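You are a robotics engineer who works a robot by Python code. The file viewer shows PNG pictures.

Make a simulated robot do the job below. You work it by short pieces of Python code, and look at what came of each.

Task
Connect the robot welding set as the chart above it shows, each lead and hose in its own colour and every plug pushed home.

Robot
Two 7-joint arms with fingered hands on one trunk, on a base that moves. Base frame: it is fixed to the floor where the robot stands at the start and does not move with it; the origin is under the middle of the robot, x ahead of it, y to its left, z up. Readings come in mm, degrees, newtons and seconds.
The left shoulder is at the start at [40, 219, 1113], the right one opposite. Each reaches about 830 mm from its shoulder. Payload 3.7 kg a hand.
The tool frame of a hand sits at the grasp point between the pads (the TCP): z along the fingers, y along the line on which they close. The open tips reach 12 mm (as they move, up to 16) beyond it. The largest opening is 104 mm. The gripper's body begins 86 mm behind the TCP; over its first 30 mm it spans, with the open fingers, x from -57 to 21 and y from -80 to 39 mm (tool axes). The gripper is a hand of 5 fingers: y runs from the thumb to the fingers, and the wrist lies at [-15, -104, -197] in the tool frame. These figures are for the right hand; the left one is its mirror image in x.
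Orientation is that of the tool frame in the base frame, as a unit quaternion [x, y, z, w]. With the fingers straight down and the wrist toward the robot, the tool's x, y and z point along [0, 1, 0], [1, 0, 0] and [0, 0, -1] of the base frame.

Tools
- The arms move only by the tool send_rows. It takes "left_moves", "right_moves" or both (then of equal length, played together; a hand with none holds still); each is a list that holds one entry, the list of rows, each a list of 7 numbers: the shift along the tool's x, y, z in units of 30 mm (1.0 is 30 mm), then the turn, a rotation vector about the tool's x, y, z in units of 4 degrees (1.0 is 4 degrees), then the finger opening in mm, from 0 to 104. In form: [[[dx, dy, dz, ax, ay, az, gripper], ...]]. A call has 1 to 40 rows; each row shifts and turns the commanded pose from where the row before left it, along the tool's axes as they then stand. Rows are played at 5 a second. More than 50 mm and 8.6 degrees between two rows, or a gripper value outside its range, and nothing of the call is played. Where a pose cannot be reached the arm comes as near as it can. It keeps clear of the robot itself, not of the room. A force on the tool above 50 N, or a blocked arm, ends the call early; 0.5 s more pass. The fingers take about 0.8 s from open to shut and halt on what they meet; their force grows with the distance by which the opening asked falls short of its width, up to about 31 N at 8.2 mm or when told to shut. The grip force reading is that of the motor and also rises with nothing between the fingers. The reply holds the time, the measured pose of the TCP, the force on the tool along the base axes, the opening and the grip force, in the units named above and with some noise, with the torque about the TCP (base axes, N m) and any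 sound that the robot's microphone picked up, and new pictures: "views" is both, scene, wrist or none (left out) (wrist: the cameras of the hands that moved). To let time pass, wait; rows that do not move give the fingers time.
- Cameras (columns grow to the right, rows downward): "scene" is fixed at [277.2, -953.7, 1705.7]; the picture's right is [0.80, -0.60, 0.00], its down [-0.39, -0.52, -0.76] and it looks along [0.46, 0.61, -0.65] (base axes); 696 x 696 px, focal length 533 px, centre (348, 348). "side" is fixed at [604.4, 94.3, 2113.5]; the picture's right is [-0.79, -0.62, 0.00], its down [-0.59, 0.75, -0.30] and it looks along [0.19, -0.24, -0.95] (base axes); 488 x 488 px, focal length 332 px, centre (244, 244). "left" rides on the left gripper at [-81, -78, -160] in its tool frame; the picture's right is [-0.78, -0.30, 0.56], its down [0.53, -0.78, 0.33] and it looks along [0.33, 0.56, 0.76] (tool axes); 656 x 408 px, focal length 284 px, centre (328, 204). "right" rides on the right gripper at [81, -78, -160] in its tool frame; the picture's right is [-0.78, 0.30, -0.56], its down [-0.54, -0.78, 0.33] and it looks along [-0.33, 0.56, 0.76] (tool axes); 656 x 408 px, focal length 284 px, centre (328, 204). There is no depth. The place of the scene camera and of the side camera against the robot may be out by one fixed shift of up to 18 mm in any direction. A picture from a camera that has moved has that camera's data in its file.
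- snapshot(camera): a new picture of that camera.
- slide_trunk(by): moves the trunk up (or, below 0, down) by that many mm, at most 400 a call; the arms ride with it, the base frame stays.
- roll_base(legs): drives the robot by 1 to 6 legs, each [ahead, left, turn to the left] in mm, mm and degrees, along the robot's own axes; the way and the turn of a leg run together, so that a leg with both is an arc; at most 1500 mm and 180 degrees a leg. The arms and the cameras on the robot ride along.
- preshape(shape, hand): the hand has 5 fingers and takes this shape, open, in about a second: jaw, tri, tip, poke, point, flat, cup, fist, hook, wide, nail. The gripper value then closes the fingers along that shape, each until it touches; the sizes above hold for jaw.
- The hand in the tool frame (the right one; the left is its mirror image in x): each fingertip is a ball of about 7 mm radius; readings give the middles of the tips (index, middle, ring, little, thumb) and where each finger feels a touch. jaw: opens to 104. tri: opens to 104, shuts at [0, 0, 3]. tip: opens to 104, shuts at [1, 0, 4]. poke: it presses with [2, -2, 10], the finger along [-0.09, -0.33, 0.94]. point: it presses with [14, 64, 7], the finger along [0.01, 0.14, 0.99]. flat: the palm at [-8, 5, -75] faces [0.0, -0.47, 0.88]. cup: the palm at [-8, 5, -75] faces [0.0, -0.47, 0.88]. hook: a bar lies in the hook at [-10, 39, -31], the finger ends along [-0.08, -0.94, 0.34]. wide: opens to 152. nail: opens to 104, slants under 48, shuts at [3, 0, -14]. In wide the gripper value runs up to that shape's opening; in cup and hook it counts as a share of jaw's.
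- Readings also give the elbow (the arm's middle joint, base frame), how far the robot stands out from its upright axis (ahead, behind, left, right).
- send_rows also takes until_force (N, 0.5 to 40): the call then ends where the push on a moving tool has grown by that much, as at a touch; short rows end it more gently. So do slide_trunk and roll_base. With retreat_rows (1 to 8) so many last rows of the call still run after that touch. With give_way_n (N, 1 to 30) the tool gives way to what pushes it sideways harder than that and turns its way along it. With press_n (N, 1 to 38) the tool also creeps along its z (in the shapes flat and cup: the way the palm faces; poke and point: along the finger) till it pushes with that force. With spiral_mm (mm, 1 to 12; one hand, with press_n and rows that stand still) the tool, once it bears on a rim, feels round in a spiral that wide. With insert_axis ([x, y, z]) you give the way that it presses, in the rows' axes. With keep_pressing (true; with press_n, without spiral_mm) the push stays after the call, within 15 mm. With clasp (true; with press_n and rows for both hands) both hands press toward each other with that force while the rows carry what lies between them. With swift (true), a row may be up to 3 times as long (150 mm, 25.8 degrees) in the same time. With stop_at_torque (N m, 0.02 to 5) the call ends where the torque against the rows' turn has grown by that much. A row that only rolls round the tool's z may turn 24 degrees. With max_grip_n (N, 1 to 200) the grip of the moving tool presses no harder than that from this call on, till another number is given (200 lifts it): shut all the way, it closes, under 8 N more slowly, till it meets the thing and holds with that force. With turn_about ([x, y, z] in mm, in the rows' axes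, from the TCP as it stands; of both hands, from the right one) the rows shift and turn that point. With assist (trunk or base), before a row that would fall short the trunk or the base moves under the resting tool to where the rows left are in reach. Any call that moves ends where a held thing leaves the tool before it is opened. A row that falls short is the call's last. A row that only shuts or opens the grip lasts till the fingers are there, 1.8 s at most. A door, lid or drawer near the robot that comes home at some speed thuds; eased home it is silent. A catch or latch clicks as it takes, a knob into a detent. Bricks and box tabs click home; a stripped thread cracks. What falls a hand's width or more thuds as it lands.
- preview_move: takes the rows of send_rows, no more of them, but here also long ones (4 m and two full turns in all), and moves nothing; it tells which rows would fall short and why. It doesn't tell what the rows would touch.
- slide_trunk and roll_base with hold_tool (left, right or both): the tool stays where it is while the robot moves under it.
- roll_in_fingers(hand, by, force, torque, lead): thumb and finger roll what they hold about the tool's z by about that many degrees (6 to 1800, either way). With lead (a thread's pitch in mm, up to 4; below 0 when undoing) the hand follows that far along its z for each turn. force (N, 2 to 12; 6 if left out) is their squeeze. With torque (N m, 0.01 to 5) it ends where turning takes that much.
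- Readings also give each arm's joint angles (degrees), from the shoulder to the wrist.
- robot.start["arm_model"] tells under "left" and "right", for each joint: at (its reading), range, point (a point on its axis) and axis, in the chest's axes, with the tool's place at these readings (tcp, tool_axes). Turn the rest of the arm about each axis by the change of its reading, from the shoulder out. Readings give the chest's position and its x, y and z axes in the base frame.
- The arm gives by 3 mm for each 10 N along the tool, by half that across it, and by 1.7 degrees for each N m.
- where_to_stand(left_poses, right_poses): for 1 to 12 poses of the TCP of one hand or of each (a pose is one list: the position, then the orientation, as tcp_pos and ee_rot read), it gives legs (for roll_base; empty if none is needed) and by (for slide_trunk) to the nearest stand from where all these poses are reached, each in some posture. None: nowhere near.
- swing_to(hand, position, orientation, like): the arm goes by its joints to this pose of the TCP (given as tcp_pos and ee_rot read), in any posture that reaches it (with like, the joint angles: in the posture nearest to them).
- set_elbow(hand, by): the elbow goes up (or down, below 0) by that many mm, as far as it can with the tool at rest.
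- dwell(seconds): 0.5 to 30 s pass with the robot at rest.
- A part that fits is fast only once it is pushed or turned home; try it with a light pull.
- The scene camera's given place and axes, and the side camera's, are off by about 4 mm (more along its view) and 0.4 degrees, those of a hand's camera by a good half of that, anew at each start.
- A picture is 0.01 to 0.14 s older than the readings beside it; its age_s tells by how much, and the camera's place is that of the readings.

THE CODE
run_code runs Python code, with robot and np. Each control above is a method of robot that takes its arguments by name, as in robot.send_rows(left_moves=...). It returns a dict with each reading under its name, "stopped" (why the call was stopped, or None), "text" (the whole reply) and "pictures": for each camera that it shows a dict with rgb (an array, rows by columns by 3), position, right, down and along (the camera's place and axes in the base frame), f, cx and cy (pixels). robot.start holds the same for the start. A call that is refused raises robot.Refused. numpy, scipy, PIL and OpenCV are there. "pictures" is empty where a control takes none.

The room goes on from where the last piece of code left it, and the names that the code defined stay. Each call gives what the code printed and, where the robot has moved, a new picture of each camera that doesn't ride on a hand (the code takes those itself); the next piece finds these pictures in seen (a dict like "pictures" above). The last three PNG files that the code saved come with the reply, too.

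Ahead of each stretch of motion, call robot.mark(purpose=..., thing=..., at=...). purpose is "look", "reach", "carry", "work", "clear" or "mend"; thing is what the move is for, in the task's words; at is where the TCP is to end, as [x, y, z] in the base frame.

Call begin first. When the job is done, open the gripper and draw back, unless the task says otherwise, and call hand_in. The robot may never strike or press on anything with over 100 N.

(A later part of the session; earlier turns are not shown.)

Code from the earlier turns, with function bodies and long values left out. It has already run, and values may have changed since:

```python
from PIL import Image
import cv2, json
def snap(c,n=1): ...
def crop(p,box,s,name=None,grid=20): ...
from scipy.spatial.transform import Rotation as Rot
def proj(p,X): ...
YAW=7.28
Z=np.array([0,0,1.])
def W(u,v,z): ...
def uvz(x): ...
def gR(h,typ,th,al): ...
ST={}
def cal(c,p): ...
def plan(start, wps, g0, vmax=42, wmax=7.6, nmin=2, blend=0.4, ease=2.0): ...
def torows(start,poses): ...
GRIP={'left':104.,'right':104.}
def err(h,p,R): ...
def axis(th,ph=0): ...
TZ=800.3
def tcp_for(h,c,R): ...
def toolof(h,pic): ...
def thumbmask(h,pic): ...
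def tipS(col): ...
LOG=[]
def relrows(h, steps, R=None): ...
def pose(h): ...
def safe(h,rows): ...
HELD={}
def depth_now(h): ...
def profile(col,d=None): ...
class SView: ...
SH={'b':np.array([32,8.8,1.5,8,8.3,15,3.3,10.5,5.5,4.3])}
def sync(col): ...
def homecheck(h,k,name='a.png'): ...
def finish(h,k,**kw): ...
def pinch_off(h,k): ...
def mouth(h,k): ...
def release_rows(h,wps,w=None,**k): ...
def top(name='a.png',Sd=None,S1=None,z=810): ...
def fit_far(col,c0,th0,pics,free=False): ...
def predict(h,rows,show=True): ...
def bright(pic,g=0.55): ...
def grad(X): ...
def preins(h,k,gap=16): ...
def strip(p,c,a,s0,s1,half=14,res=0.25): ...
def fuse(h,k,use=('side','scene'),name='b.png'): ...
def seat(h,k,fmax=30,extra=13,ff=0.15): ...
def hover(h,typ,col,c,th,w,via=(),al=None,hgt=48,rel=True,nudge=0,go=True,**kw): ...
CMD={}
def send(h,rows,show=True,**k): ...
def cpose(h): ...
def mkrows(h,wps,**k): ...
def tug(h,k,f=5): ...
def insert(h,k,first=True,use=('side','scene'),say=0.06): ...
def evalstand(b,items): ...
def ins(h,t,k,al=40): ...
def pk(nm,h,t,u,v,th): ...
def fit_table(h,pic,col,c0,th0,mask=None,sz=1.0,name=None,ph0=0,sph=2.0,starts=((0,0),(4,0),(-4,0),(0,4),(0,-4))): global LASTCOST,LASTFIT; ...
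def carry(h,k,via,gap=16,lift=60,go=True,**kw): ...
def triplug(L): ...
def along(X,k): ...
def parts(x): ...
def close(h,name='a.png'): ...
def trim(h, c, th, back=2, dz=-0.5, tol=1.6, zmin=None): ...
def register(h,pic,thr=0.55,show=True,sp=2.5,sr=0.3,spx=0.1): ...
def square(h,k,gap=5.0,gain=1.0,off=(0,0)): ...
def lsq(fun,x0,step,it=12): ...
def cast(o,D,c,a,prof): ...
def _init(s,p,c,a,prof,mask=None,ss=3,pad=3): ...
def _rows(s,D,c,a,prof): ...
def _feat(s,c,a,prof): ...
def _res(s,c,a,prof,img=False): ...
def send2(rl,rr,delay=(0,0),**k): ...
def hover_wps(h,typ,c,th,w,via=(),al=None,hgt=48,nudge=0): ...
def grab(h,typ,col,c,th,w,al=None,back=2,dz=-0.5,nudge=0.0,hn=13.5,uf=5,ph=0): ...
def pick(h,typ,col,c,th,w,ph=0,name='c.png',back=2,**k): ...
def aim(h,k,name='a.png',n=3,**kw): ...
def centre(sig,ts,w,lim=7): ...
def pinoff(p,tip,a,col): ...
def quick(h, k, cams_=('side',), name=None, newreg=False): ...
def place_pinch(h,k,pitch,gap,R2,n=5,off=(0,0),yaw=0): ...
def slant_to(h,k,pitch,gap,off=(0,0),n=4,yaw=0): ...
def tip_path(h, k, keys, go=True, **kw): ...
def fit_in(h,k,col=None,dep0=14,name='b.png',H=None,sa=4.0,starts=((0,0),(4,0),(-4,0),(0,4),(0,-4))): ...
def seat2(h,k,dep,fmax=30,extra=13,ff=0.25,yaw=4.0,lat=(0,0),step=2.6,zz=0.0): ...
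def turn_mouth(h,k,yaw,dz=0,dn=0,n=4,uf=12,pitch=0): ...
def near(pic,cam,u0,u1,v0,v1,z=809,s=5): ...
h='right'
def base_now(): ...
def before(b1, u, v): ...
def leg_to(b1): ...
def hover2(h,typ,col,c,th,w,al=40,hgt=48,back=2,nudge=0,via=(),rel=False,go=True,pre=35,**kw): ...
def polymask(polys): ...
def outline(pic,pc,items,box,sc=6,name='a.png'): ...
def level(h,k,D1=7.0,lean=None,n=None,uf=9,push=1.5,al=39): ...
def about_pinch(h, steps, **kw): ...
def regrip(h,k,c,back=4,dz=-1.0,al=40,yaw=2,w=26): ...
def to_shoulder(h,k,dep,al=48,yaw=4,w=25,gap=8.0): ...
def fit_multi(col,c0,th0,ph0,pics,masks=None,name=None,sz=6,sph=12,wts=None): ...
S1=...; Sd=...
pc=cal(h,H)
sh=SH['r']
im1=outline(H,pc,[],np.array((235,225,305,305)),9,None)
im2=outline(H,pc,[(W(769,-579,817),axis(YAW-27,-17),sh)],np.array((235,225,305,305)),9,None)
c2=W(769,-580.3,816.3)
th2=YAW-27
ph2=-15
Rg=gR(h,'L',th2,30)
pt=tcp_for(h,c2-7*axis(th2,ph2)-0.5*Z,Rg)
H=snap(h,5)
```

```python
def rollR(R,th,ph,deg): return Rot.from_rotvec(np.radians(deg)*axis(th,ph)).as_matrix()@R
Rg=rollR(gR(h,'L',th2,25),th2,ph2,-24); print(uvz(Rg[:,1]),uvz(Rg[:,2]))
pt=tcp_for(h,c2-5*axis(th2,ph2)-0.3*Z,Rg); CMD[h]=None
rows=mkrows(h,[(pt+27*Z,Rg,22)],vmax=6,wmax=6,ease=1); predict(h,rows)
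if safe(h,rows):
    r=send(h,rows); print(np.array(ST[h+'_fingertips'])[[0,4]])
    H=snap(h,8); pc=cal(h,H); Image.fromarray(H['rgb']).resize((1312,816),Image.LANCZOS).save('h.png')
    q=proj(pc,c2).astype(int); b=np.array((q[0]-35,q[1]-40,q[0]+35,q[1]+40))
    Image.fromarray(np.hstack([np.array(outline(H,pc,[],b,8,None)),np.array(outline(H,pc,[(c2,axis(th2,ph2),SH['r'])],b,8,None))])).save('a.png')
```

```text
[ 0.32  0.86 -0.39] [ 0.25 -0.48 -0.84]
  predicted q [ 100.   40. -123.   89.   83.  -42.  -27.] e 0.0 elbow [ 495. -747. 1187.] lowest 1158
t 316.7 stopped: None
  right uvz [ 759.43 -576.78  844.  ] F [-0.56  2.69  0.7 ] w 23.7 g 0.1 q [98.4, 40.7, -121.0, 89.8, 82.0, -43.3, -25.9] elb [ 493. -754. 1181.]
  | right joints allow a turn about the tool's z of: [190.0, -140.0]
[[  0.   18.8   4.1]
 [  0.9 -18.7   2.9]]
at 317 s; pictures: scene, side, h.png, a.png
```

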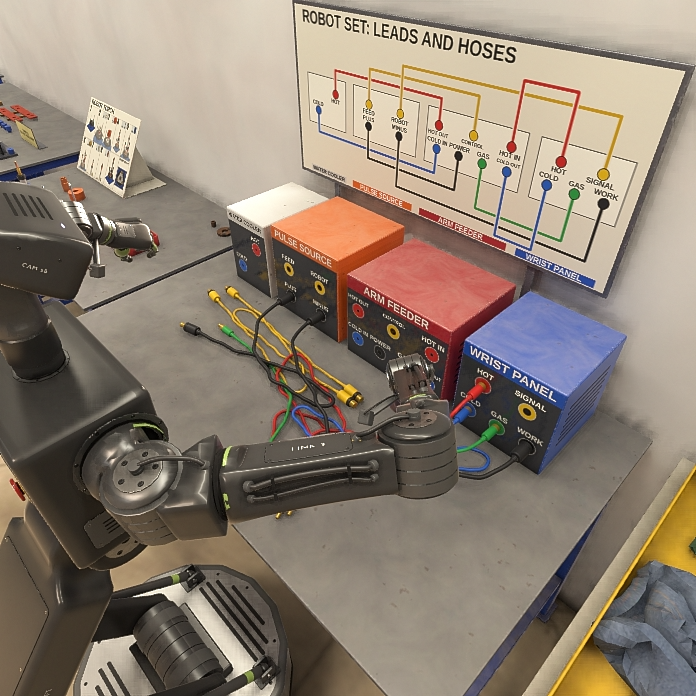

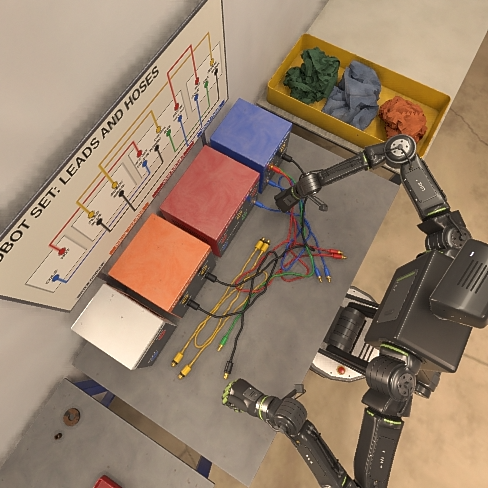

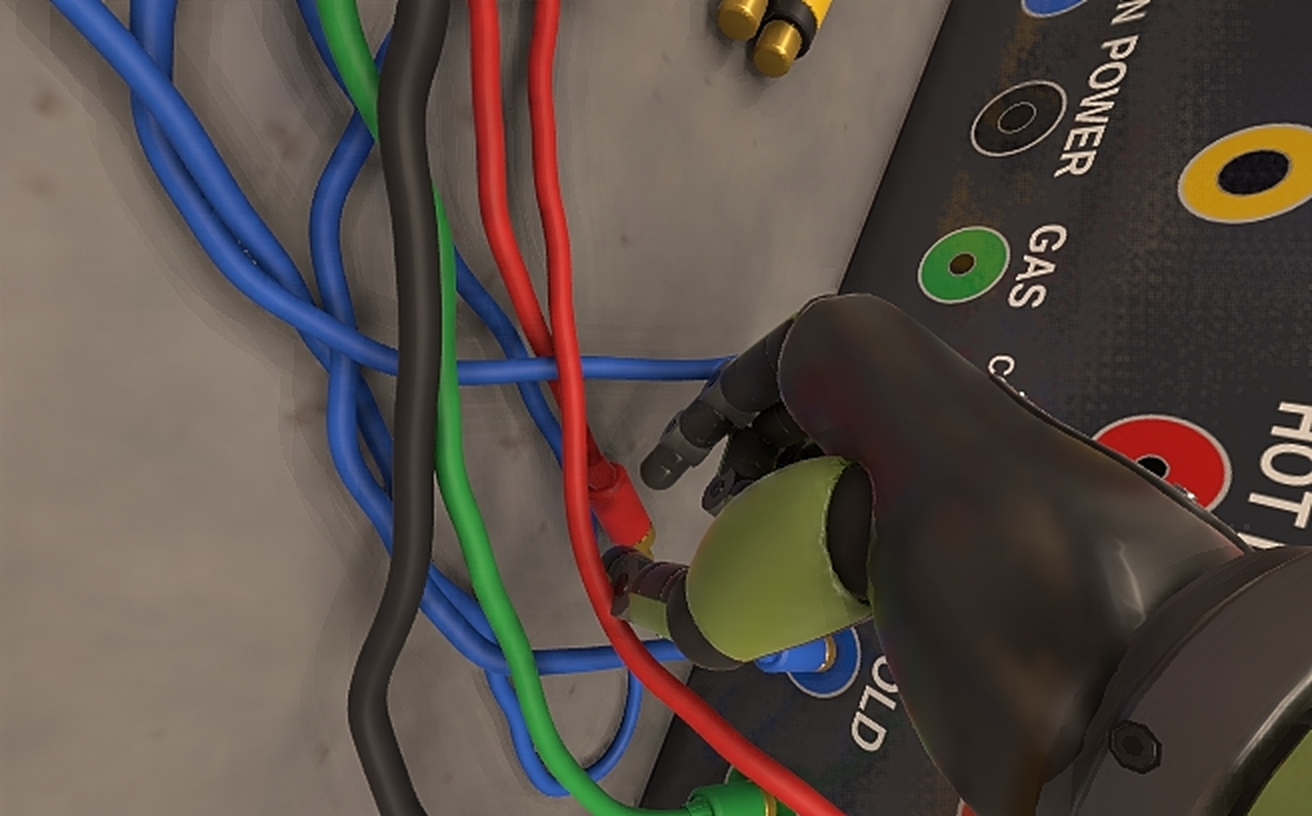

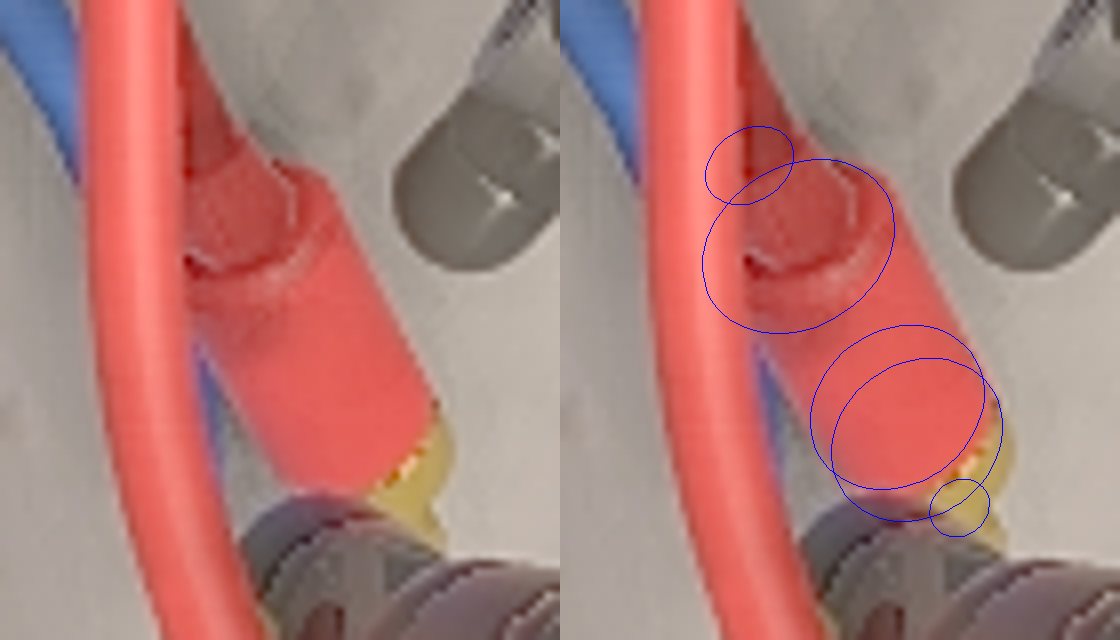

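```python
mk=thumbmask(h,H).copy(); mk[:,:int(b[0]+200/8)]=False
res=fit_multi('r',c2,th2,ph2,[pc],masks=[mk],sz=1.5,sph=4)
c2,th2,ph2=res[:3]
Rg=rollR(gR(h,'L',th2,25),th2,ph2,-24); pt=tcp_for(h,c2-6*axis(th2,ph2)-0.3*Z,Rg); CMD[h]=None
r=send(h,mkrows(h,[(pt+15*Z,Rg,22),(pt,Rg,22)],vmax=5,ease=1,blend=0.25),until_force=7); err(h,pt,Rg)
H=snap(h,8); LOG.append(('open r',H,dict(ST))); pc=cal(h,H); print(np.array(ST[h+'_fingertips'])[[0,4]])
q=proj(pc,c2).astype(int); b=np.array((q[0]-40,q[1]-45,q[0]+40,q[1]+45))
Image.fromarray(np.hstack([np.array(outline(H,pc,[],b,7,None)),np.array(outline(H,pc,[(c2,axis(th2,ph2),SH['r'])],b,7,None))])).save('a.png')
```

```text
multi: uvz [ 769.59 -580.17  816.77] th rel -30.5 pitch -10.5 cost 0.53
t 318.7 stopped: stopped in row 7 (right hand): the force on the tool changed by as much as was asked; the commanded pose now lies on the row's line, as far along as the tool got
  right uvz [ 768.87 -576.28  829.5 ] F [1.8  0.68 4.9 ] w 23.1 g 0.0 q [96.8, 37.6, -122.3, 86.8, 78.4, -42.9, -19.0] elb [ 503. -745. 1175.]
  | right joints allow a turn about the tool's z of: [200.0, -110.0]
  | stopped in row 7 (right hand): the force on the tool changed by as much as was asked; the commanded pose now lies on the row's line, as far along as the tool got
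  err uvz [ 3.84 -0.32 10.14] rot [-0.16 -0.1   0.41]
[[  0.   18.8   4.1]
 [ -1.  -19.    2.8]]
at 319 s; pictures: scene, side, a.png
```

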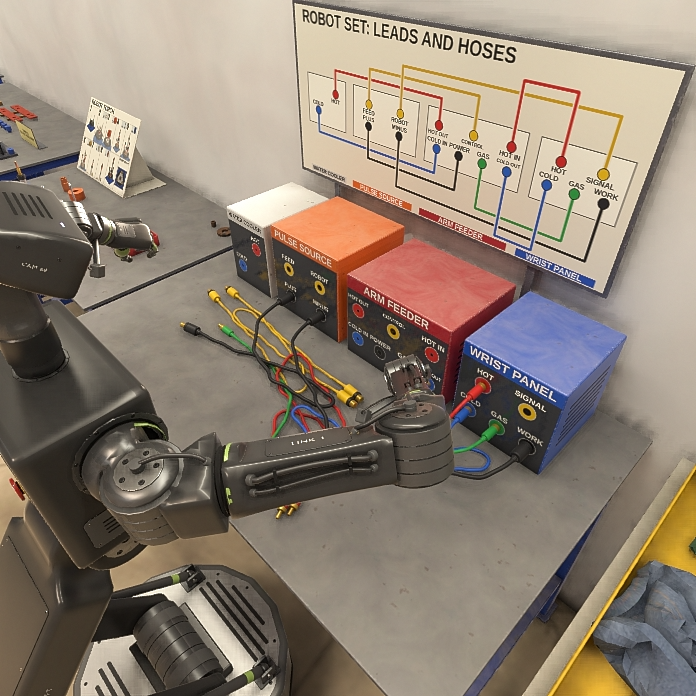

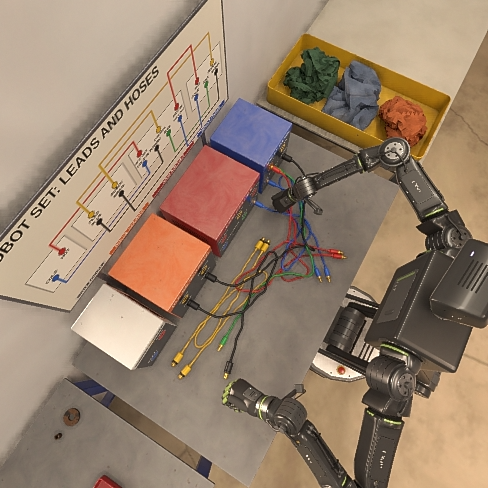

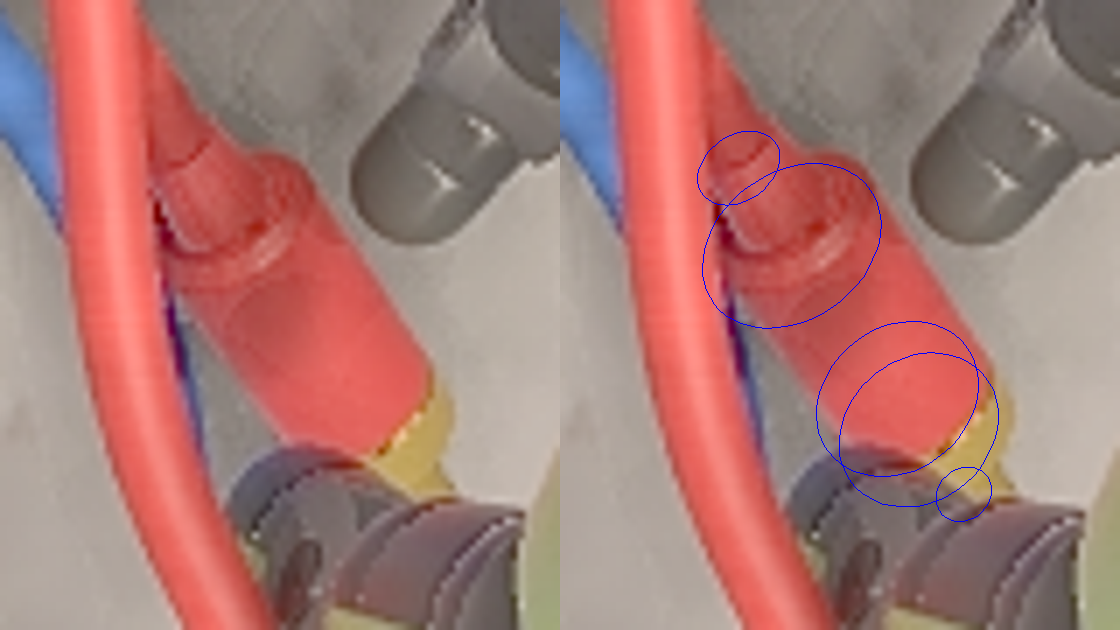

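```python
mk=thumbmask(h,H).copy(); mk[:,:int(b[0]+190/7)]=False
res=fit_multi('r',c2,th2,ph2,[pc],masks=[mk],sz=1.5,sph=4); c2,th2,ph2=res[:3]
Rg=rollR(gR(h,'L',th2,21),th2,ph2,-29); pt=tcp_for(h,c2-5*axis(th2,ph2)-0.3*Z,Rg); CMD[h]=None
r=send(h,mkrows(h,[(pt+7*Z,Rg,22),(pt-0.5*Z,Rg,22)],vmax=3,wmax=3,ease=1,blend=0.25),until_force=10); err(h,pt,Rg)
H=snap(h,8); LOG.append(('open r',H,dict(ST))); pc=cal(h,H); print(np.array(ST[h+'_fingertips'])[[0,4]])
q=proj(pc,c2).astype(int); b=np.array((q[0]-40,q[1]-45,q[0]+40,q[1]+45))
Image.fromarray(np.hstack([np.array(outline(H,pc,[],b,7,None)),np.array(outline(H,pc,[(c2,axis(th2,ph2),SH['r'])],b,7,None))])).save('a.png')
p,R=toolof(h,H); print('centre in tool',R.T@(c2-p),'axis',R.T@axis(th2,ph2))
```

```text
multi: uvz [ 768.81 -578.36  816.93] th rel -31.3 pitch -5.4 cost 0.67
t 320.6 stopped: None
  right uvz [ 764.5  -572.59  820.5 ] F [ 1.29 -0.16  4.8 ] w 23.0 g 0.0 q [95.2, 33.1, -121.8, 81.4, 82.9, -48.7, -18.0] elb [ 516. -718. 1171.]
  | right_touch: [[2.6, 18.3, 12.4], -, -, -, -]
  | right joints allow a turn about the tool's z of: [180.0, -70.0]
  err uvz [ 0.66  1.75 -0.69] rot [ 0.49 -0.37 -0.13]
[[ -0.2  17.2   3.6]
 [ -0.7 -18.6   3. ]]
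centre in tool [-4.26 -2.62  4.97] axis [-0.9   0.    0.44]
at 321 s; pictures: scene, side, a.png
```

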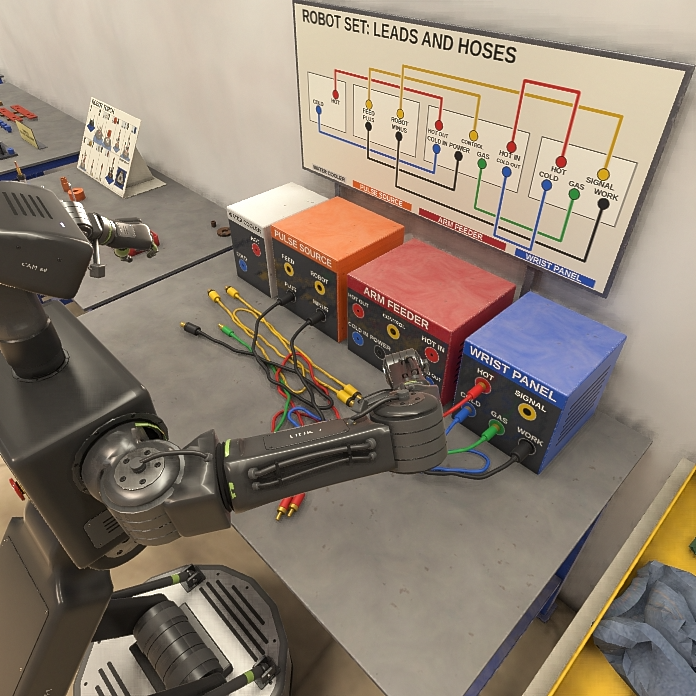

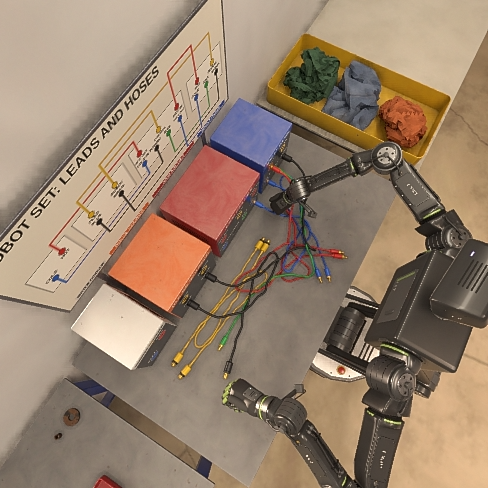

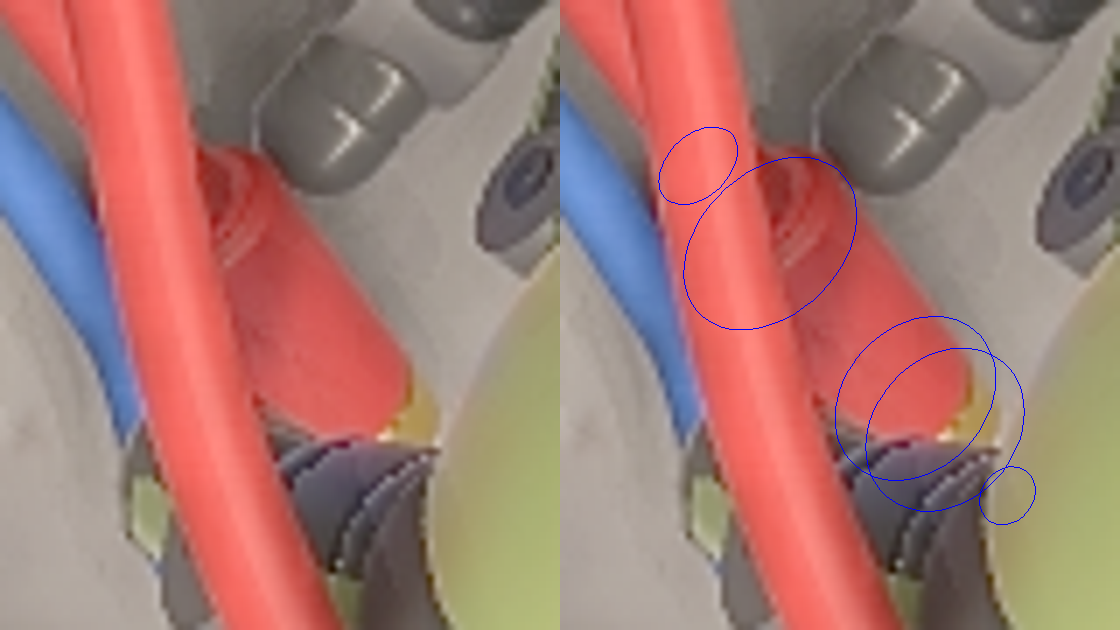

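```python
aT=R.T@axis(YAW-28,-15); cT=R.T@(c2-p); cT[1]=0
HELD[h]=dict(col='r',typ='L',cT=cT,aT=aT,al=36)
r=send(h,[[0,0,0,0,0,0,0.]]); print(np.array(ST[h+'_fingertips'])[[0,4]])
H=snap(h,8); pc=cal(h,H); crop(bright(H),(255,190,395,330),6,'c.png',0)
```

```text
t 321.9 stopped: None
  right uvz [ 764.8  -573.44  819.2 ] F [1.34 1.04 5.5 ] w 8.4 g 5.4 q [95.2, 33.0, -121.8, 81.4, 82.8, -48.8, -17.7] elb [ 516. -718. 1171.]
  | left_mean force: [0.25, -0.11, 0.27]
  | right_mean force: [1.2, 0.69, 4.76]
  | right_touch: [[3.8, 5.4, 6.3], -, -, -, [1.0, -9.4, 6.7]]
  | right joints allow a turn about the tool's z of: [180.0, -70.0]
[[  1.6   8.3   3.8]
 [  0.1 -11.9   3. ]]
at 322 s; pictures: scene, side, c.png
```

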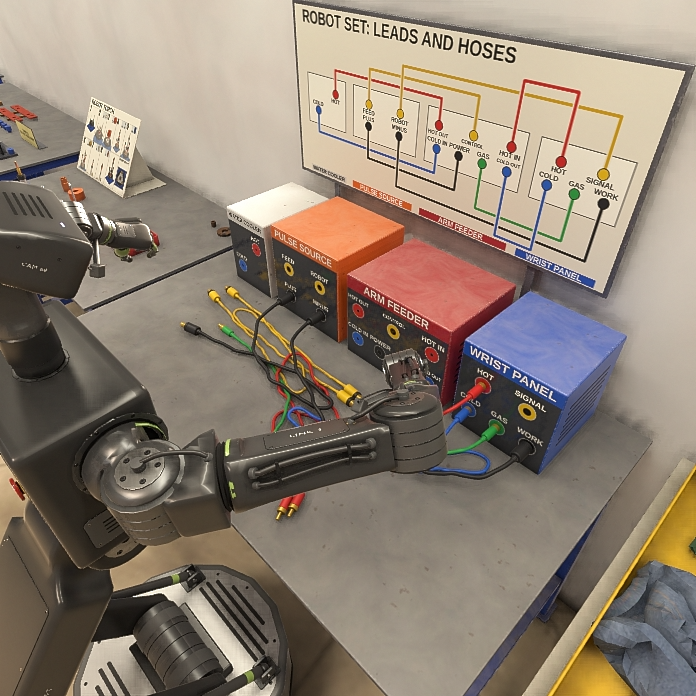

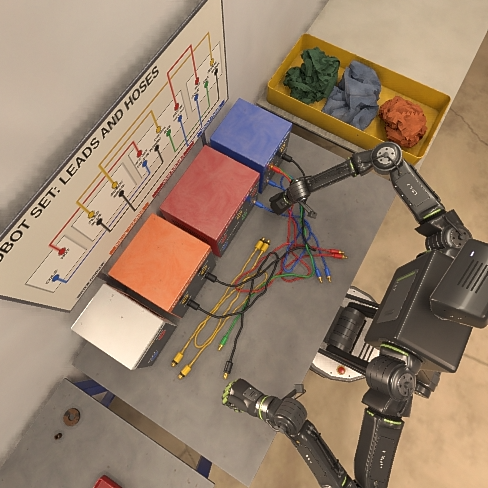

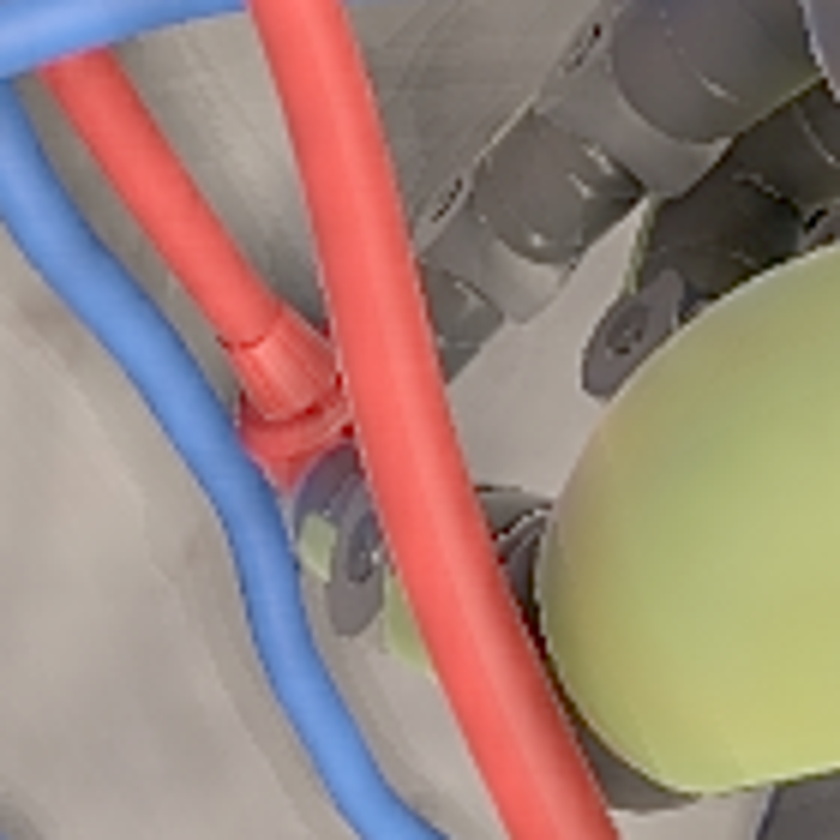

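```python
def cropmask(polys,box,sc):
    m=np.ones((408,656),np.uint8)
    for P in polys: cv2.fillPoly(m,[np.round(np.array(P)/sc+box[:2]).astype(np.int32)],0)
    return m>0
mk=cropmask([[(240,0),(350,0),(460,420),(640,840),(480,840),(350,430),(320,300)],[(300,480),(330,445),(840,445),(840,840),(330,840),(290,540)]],np.array((255,190)),6)
best=None
for dz,ph in ((0,0),(4,-10),(-3,0)):
    res=fit_multi('r',W(767,-582,811+dz),YAW-28,ph,[pc],masks=[mk],sz=4,sph=8)
    if best is None or res[3]<best[3]: best=res
c3,th3,ph3=best[:3]; p,R=toolof(h,H); print('centre in tool',R.T@(c3-p),'axis',R.T@axis(th3,ph3))
b=np.array((270,215,350,305)); outline(H,pc,[(c3,axis(th3,ph3),SH['r'])],b,8,'a.png')
t=np.array(ST[h+'_fingertips']); tc=ST[h+'_touch']
for nm,v in (('index',t[0]),('thumb',t[4]),('touch i',tc[0]),('touch t',tc[4])): print(nm,uvz(p+R@np.array(v)))
```

```text
multi: uvz [ 765.1  -582.5   812.12] th rel -36.4 pitch -2.7 cost 1.54
  multi: uvz [ 766.64 -580.99  812.37] th rel -24.6 pitch -8.5 cost 2.15
  multi: uvz [ 764.21 -582.3   811.1 ] th rel -38.6 pitch 1.5 cost 1.88
centre in tool [-1.99 -5.   10.19] axis [-0.89 -0.1   0.44]
index [ 766.9  -567.57  809.99]
thumb [ 759.65 -583.18  820.69]
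touch i [ 763.92 -570.53  808.63]
touch t [ 760.23 -583.03  816.18]
at 322 s; pictures: a.png
```

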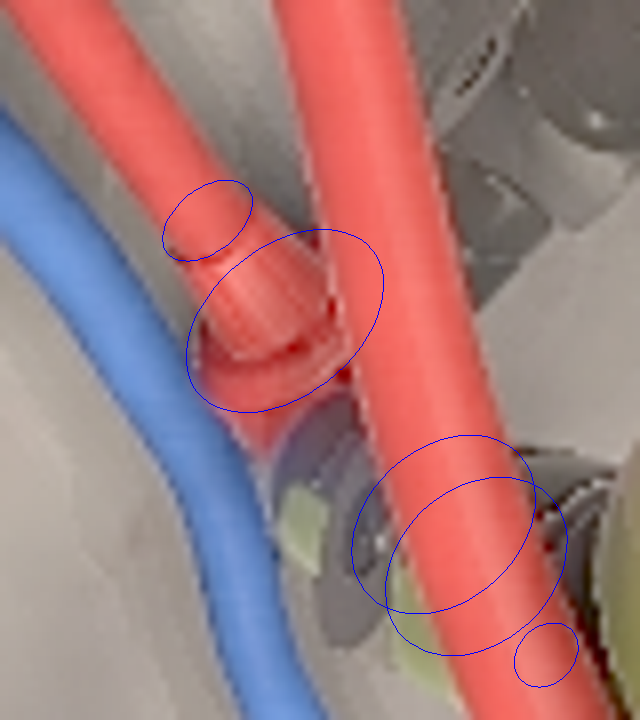

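```python
robot.mark(purpose="mend",thing="grip the red plug anew",at=list(W(765,-575,815)))
th3=YAW-29; c3=W(766,-582,809.3)
Rg=rollR(gR(h,'L',th3,28),th3,0,-12); pt=tcp_for(h,c3-6*axis(th3)+8.5*Z+3*axis(th3+90),Rg); CMD[h]=None
p,R=pose(h); GRIP[h]=28
rows=relrows(h,[2.5*Z])+torows((p+2.5*Z,R),plan((p+2.5*Z,R),[(pt,Rg,28)],28,vmax=4,wmax=4.5,ease=1))
r=send(h,rows); err(h,pt,Rg)
H=snap(h,8); pc=cal(h,H); print(np.array(ST[h+'_fingertips'])[[0,4]])
b=np.array((255,210,355,310))
Image.fromarray(np.hstack([np.array(outline(H,pc,[],b,6,None)),np.array(outline(H,pc,[(c3,axis(th3),SH['r'])],b,6,None))])).save('a.png')
```

```text
t 323.7 stopped: None
  right uvz [ 763.43 -574.67  819.9 ] F [7.45 2.27 2.8 ] w 26.2 g 0.0 q [93.4, 45.1, -121.0, 94.4, 61.3, -33.1, -4.1] elb [ 478. -775. 1163.]
  | right joints allow a turn about the tool's z of: [130.0, -160.0]
  err uvz [ 1.14 -0.88 -0.03] rot [-0.26  0.71  0.32]
[[  0.4  21.8   3.7]
 [ -1.7 -22.5   3.4]]
at 324 s; pictures: scene, side, a.png
```

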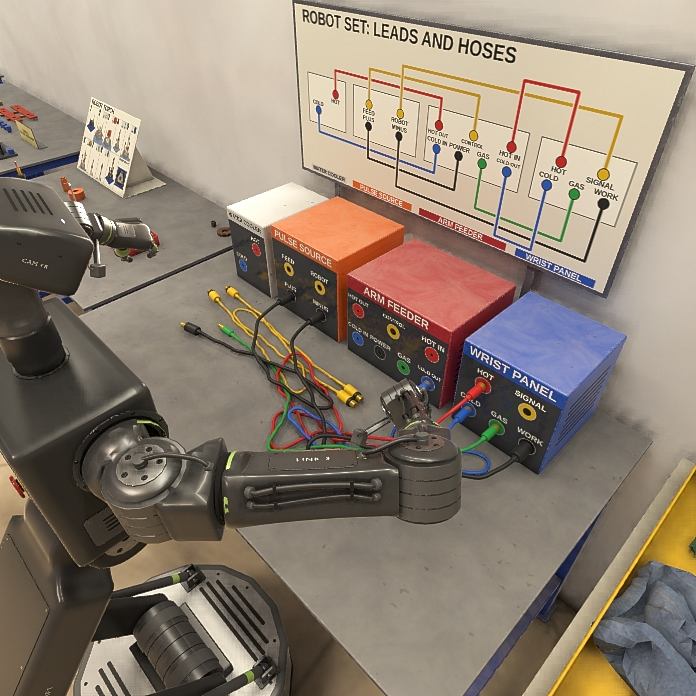

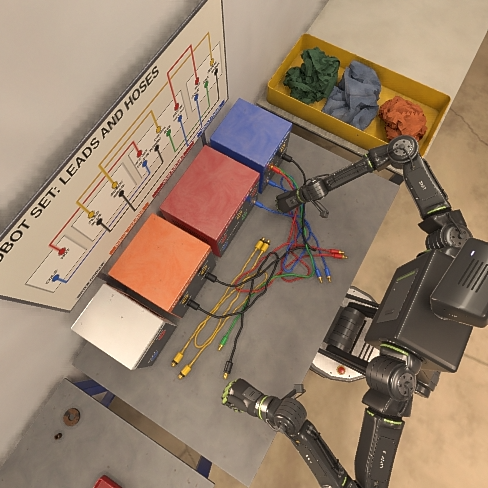

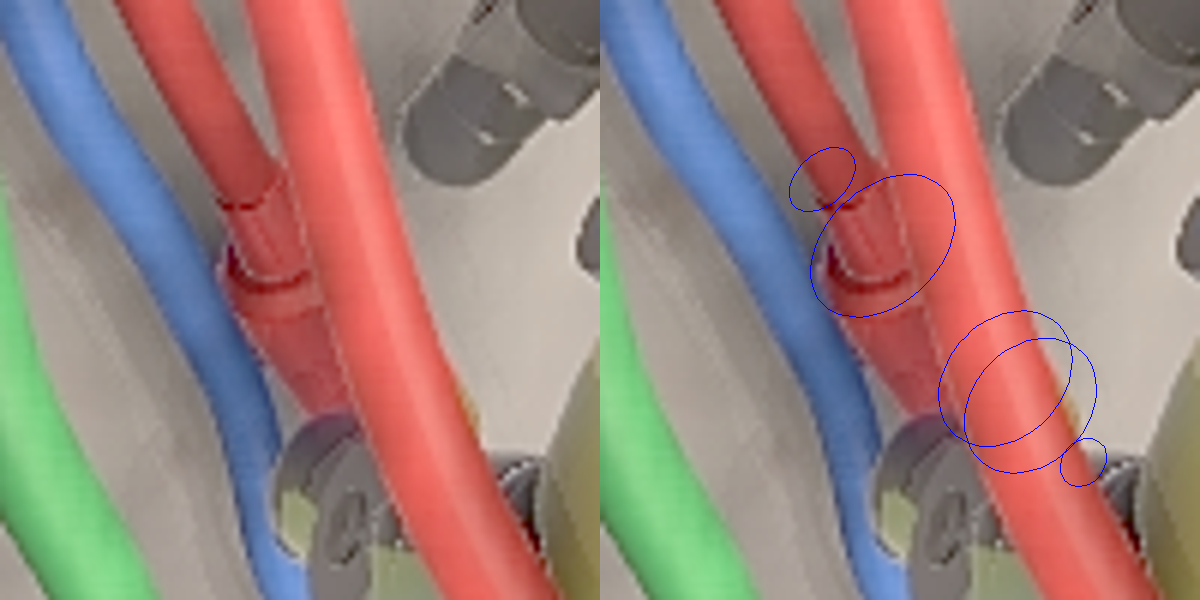

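```python
def zrest(col,ph):
    d=SH[col]; s=np.sin(np.radians(abs(ph))); c=np.cos(np.radians(ph))
    if ph<=0: return TZ+max(d[1]*c+(d[0]/2+d[3])*s,d[6]*c+tipS(col)*s)
    return TZ+d[1]*c+(d[0]/2-d[2])*s
def fit_rest(col,c0,th0,ph0,pics,masks,sz=0.5,sph=15,wts=None):
    pf=profile(col); x=np.r_[c0[:2],zrest(col,ph0),th0,ph0]; wts=wts or [1]*len(pics)
    for rep in range(5):
        Vs=[SView(p,x[:3],axis(x[3],x[4]),pf,m,pad=2.5) for p,m in zip(pics,masks)]; x0=x.copy()
        x,c=lsq(lambda x:np.concatenate([w*v.res(x[:3],axis(x[3],x[4]),pf) for v,w in zip(Vs,wts)]+[np.repeat([(x[2]-zrest(col,x[4]))/sz,x[4]/sph],25)]),x,[.4,.4,.4,1.2,1.2],8)
        if np.abs(x-x0).max()<0.3: break
    print('  rest: uvz',uvz(x[:3]),'th rel %.1f pitch %.1f cost %.2f'%(x[3]-YAW,x[4],c)); return x[:3],x[3],x[4],c
mk=cropmask([[(235,0),(362,0),(440,320),(570,600),(420,600),(335,400),(282,200)],[(270,480),(300,412),(350,405),(600,440),(600,600),(300,600)]],b,6)
out=[fit_rest('r',W(u,v,0),YAW+t_,ph,[pc],[mk]) for u,v,t_,ph in ((768,-581,-29,-15),(766,-582,-32,-6),(765,-581,-36,-1),(762,-581,-29,-15),(770,-579,-25,-20))]
c3,th3,ph3,_=min(out,key=lambda o:o[3]); outline(H,pc,[(c3,axis(th3,ph3),SH['r'])],b,6,'a.png')
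p,R=toolof(h,H); print('centre in tool',R.T@(c3-p),'axis',R.T@axis(th3,ph3))
t=np.array(ST[h+'_fingertips'])
for nm,v in (('index',t[0]),('thumb',t[4])): print(nm,uvz(p+R@np.array(v)))
```

```text
rest: uvz [ 769.67 -573.37  810.48] th rel -14.8 pitch -3.0 cost 0.18
  rest: uvz [ 763.3  -583.73  811.37] th rel -36.4 pitch -5.2 cost 0.93
  rest: uvz [ 762.66 -582.58  810.57] th rel -38.2 pitch -3.6 cost 1.23
  rest: uvz [ 762.95 -583.43  811.6 ] th rel -35.7 pitch -5.9 cost 0.92
  rest: uvz [ 772.13 -578.    815.  ] th rel -27.8 pitch -15.1 cost 0.11
centre in tool [-5.85  3.66  8.31] axis [-0.74  0.07  0.67]
index [ 773.98 -558.55  812.23]
thumb [ 754.95 -597.11  823.08]
at 324 s; pictures: a.png
```

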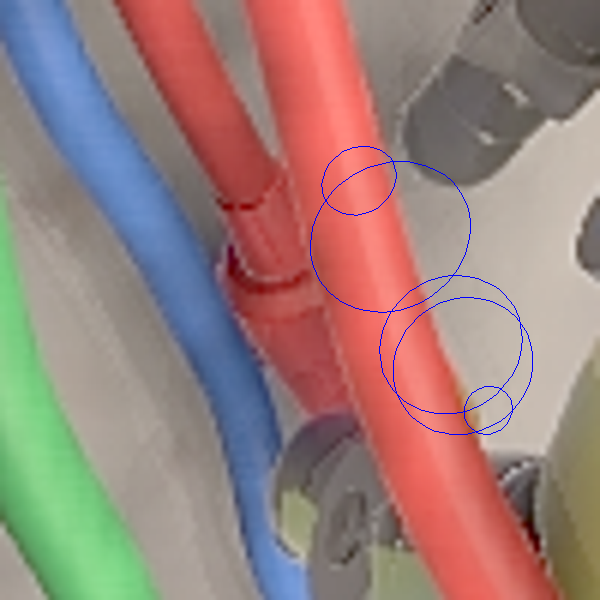

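```python
c3,th3,ph3,_=out[1]; c3=c3+0.2*Z
Rg=rollR(gR(h,'L',th3+1,26),th3,ph3,-12); pt=tcp_for(h,c3-4*axis(th3,ph3)-0.7*Z,Rg); CMD[h]=None
r=send(h,mkrows(h,[(pt,Rg,24)],vmax=3,wmax=3,ease=1),until_force=10); err(h,pt,Rg)
H=snap(h,8); LOG.append(('open r',H,dict(ST))); pc=cal(h,H)
Image.fromarray(np.hstack([np.array(outline(H,pc,[],b,6,None)),np.array(outline(H,pc,[(c3,axis(th3,ph3),SH['r'])],b,6,None))])).save('a.png')
p,R=toolof(h,H); print('centre in tool',R.T@(c3-p),'axis',R.T@axis(th3,ph3))
t=np.array(ST[h+'_fingertips'])
for nm,v in (('index',t[0]),('thumb',t[4])): print(nm,uvz(p+R@np.array(v)))
```

```text
t 324.8 stopped: None
  right uvz [ 760.39 -579.53  815.1 ] F [3.76 1.03 4.  ] w 22.8 g 0.0 q [91.6, 45.5, -119.2, 94.3, 58.4, -35.3, 3.1] elb [ 478. -776. 1157.]
  | right_touch: [[2.9, 19.8, 12.7], -, -, -, -]
  | right joints allow a turn about the tool's z of: [170.0, -160.0]
  err uvz [0.65 0.15 2.07] rot [ 0.1  -0.51  0.13]
centre in tool [-1.95 -0.79  6.09] axis [-0.85 -0.02  0.52]
index [ 771.47 -566.51  808.85]
thumb [ 751.13 -597.21  818.44]
at 325 s; pictures: scene, side, a.png
```

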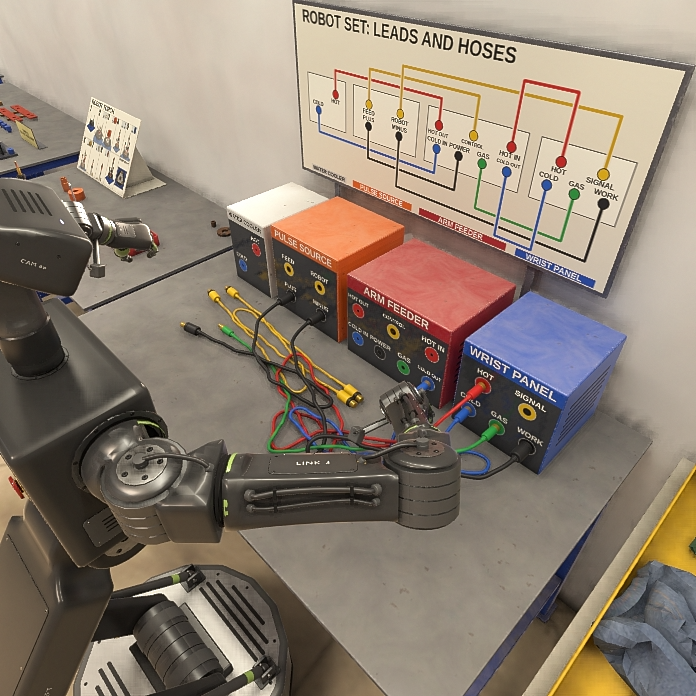

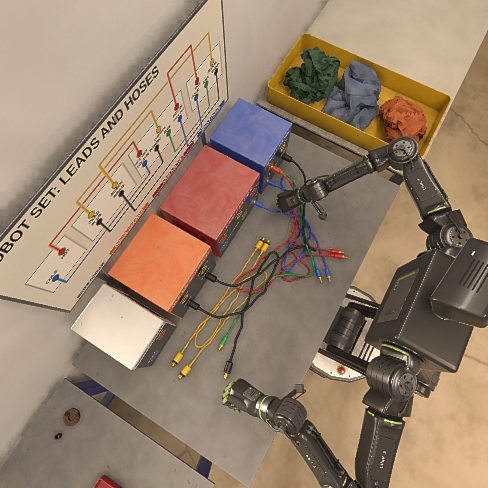

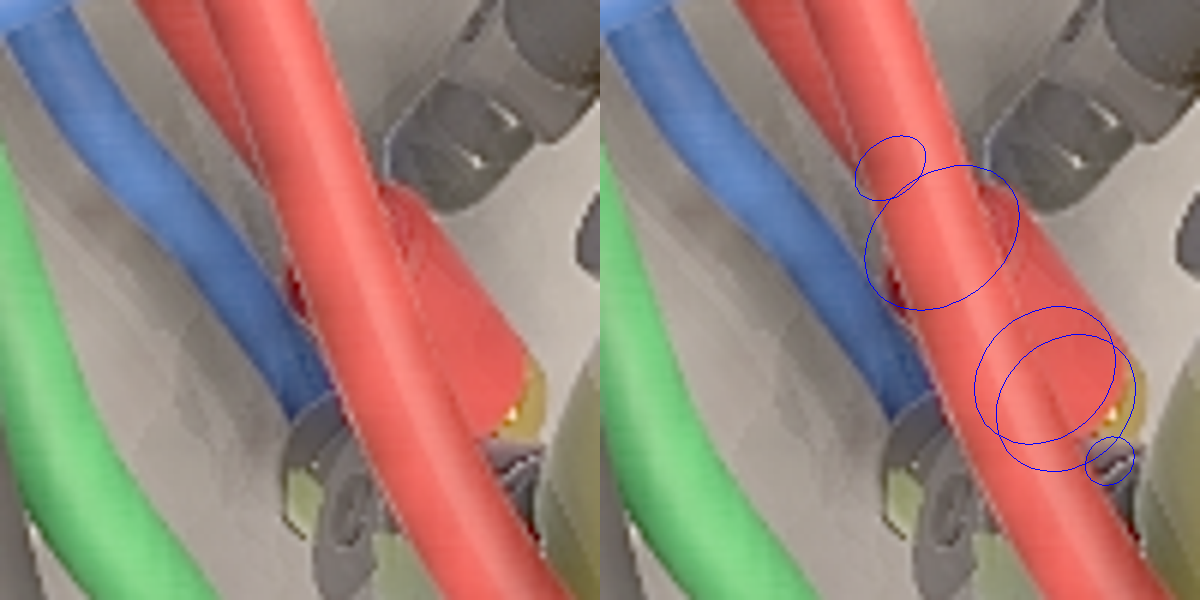

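```python
n_=axis(th3+90); c4=c3+np.r_[0,0,0]+1.5*axis(th3); c4[2]=810.3
R1=rollR(gR(h,'L',th3+2,27),th3,0,-9); R2=rollR(gR(h,'L',th3+4,29),th3,0,-3)
p1=tcp_for(h,c4-5*axis(th3)+7*n_+1.8*Z,R1); p2=tcp_for(h,c4-5*axis(th3)+14*n_-0.3*Z,R2); CMD[h]=None
r=send(h,mkrows(h,[(p1,R1,20),(p2,R2,20)],vmax=3.5,wmax=3,ease=1),until_force=12); err(h,p2,R2)
H=snap(h,8); LOG.append(('open r',H,dict(ST))); pc=cal(h,H); c4=c4+11*n_
Image.fromarray(np.hstack([np.array(outline(H,pc,[],b,6,None)),np.array(outline(H,pc,[(c4,axis(th3+4,-3),SH['r'])],b,6,None))])).save('a.png')
p,R=toolof(h,H); print('centre in tool',R.T@(c4-p))
t=np.array(ST[h+'_fingertips'])
for nm,v in (('index',t[0]),('thumb',t[4])): print(nm,uvz(p+R@np.array(v)))
```

```text
t 326.5 stopped: None
  right uvz [ 765.16 -569.85  814.3 ] F [ 1.88 -1.85  7.3 ] w 20.7 g 0.0 q [86.3, 49.2, -114.9, 96.4, 45.1, -28.9, 10.5] elb [ 462. -790. 1137.]
  | right joints allow a turn about the tool's z of: [230.0, -10.0]
  err uvz [-3.68  0.34  0.77] rot [-0.3   0.42 -0.32]
centre in tool [-6.43 -2.06  7.27]
index [ 776.15 -554.57  808.75]
thumb [ 756.34 -586.95  812.43]
at 327 s; pictures: scene, side, a.png
```

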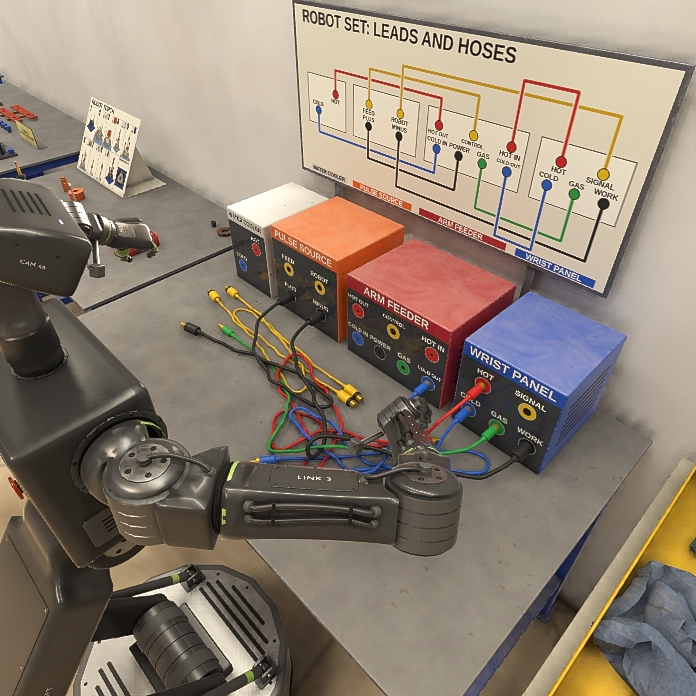

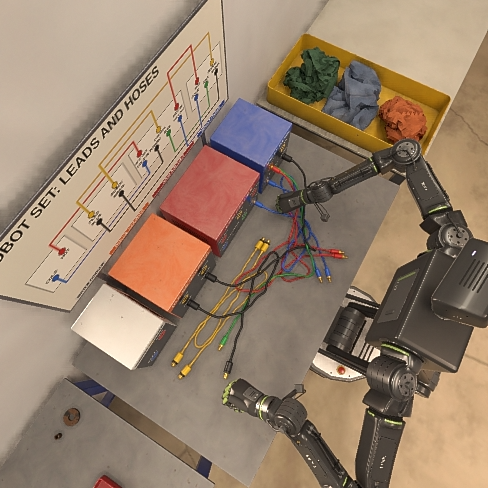

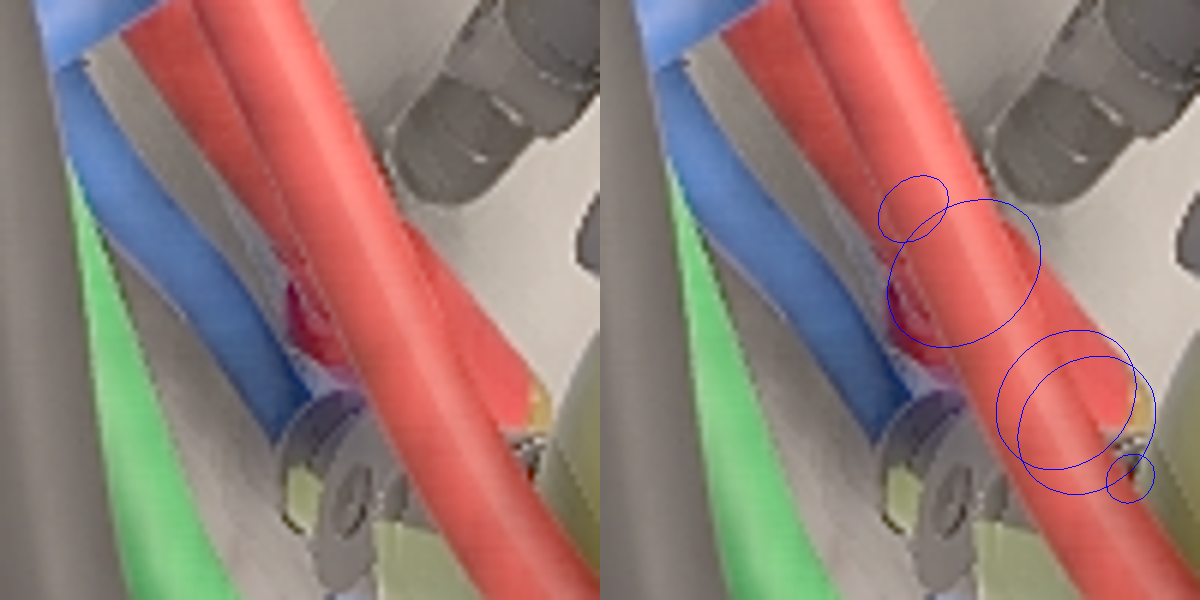

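```python
aT=R.T@axis(th3+4,-3); cT=R.T@(c4-p); cT[1]=0
HELD[h]=dict(col='r',typ='L',cT=cT,aT=aT,al=32)
r=send(h,[[0,0,0,0,0,0,0.]]); print(np.array(ST[h+'_fingertips'])[[0,4]])
H=snap(h,8); pc=cal(h,H); crop(bright(H),(255,190,395,330),5,'c.png',0)
```

```text
t 327.8 stopped: None
  right uvz [ 765.   -569.53  813.6 ] F [-0.24 -1.08  7.1 ] w 5.5 g 31.3 q [86.1, 49.3, -114.8, 96.5, 44.7, -28.9, 10.8] elb [ 462. -789. 1137.]
  | left_mean force: [-0.07, 0.09, -0.06]
  | right_mean force: [1.03, -0.51, 7.02]
  | right_touch: [[0.1, 8.1, 3.9], -, -, -, [-2.5, -9.8, 3.9]]
  | right joints allow a turn about the tool's z of: [230.0, -10.0]
[[  1.   10.    3.5]
 [ -2.7 -13.7   2.6]]
at 328 s; pictures: scene, side, c.png
```

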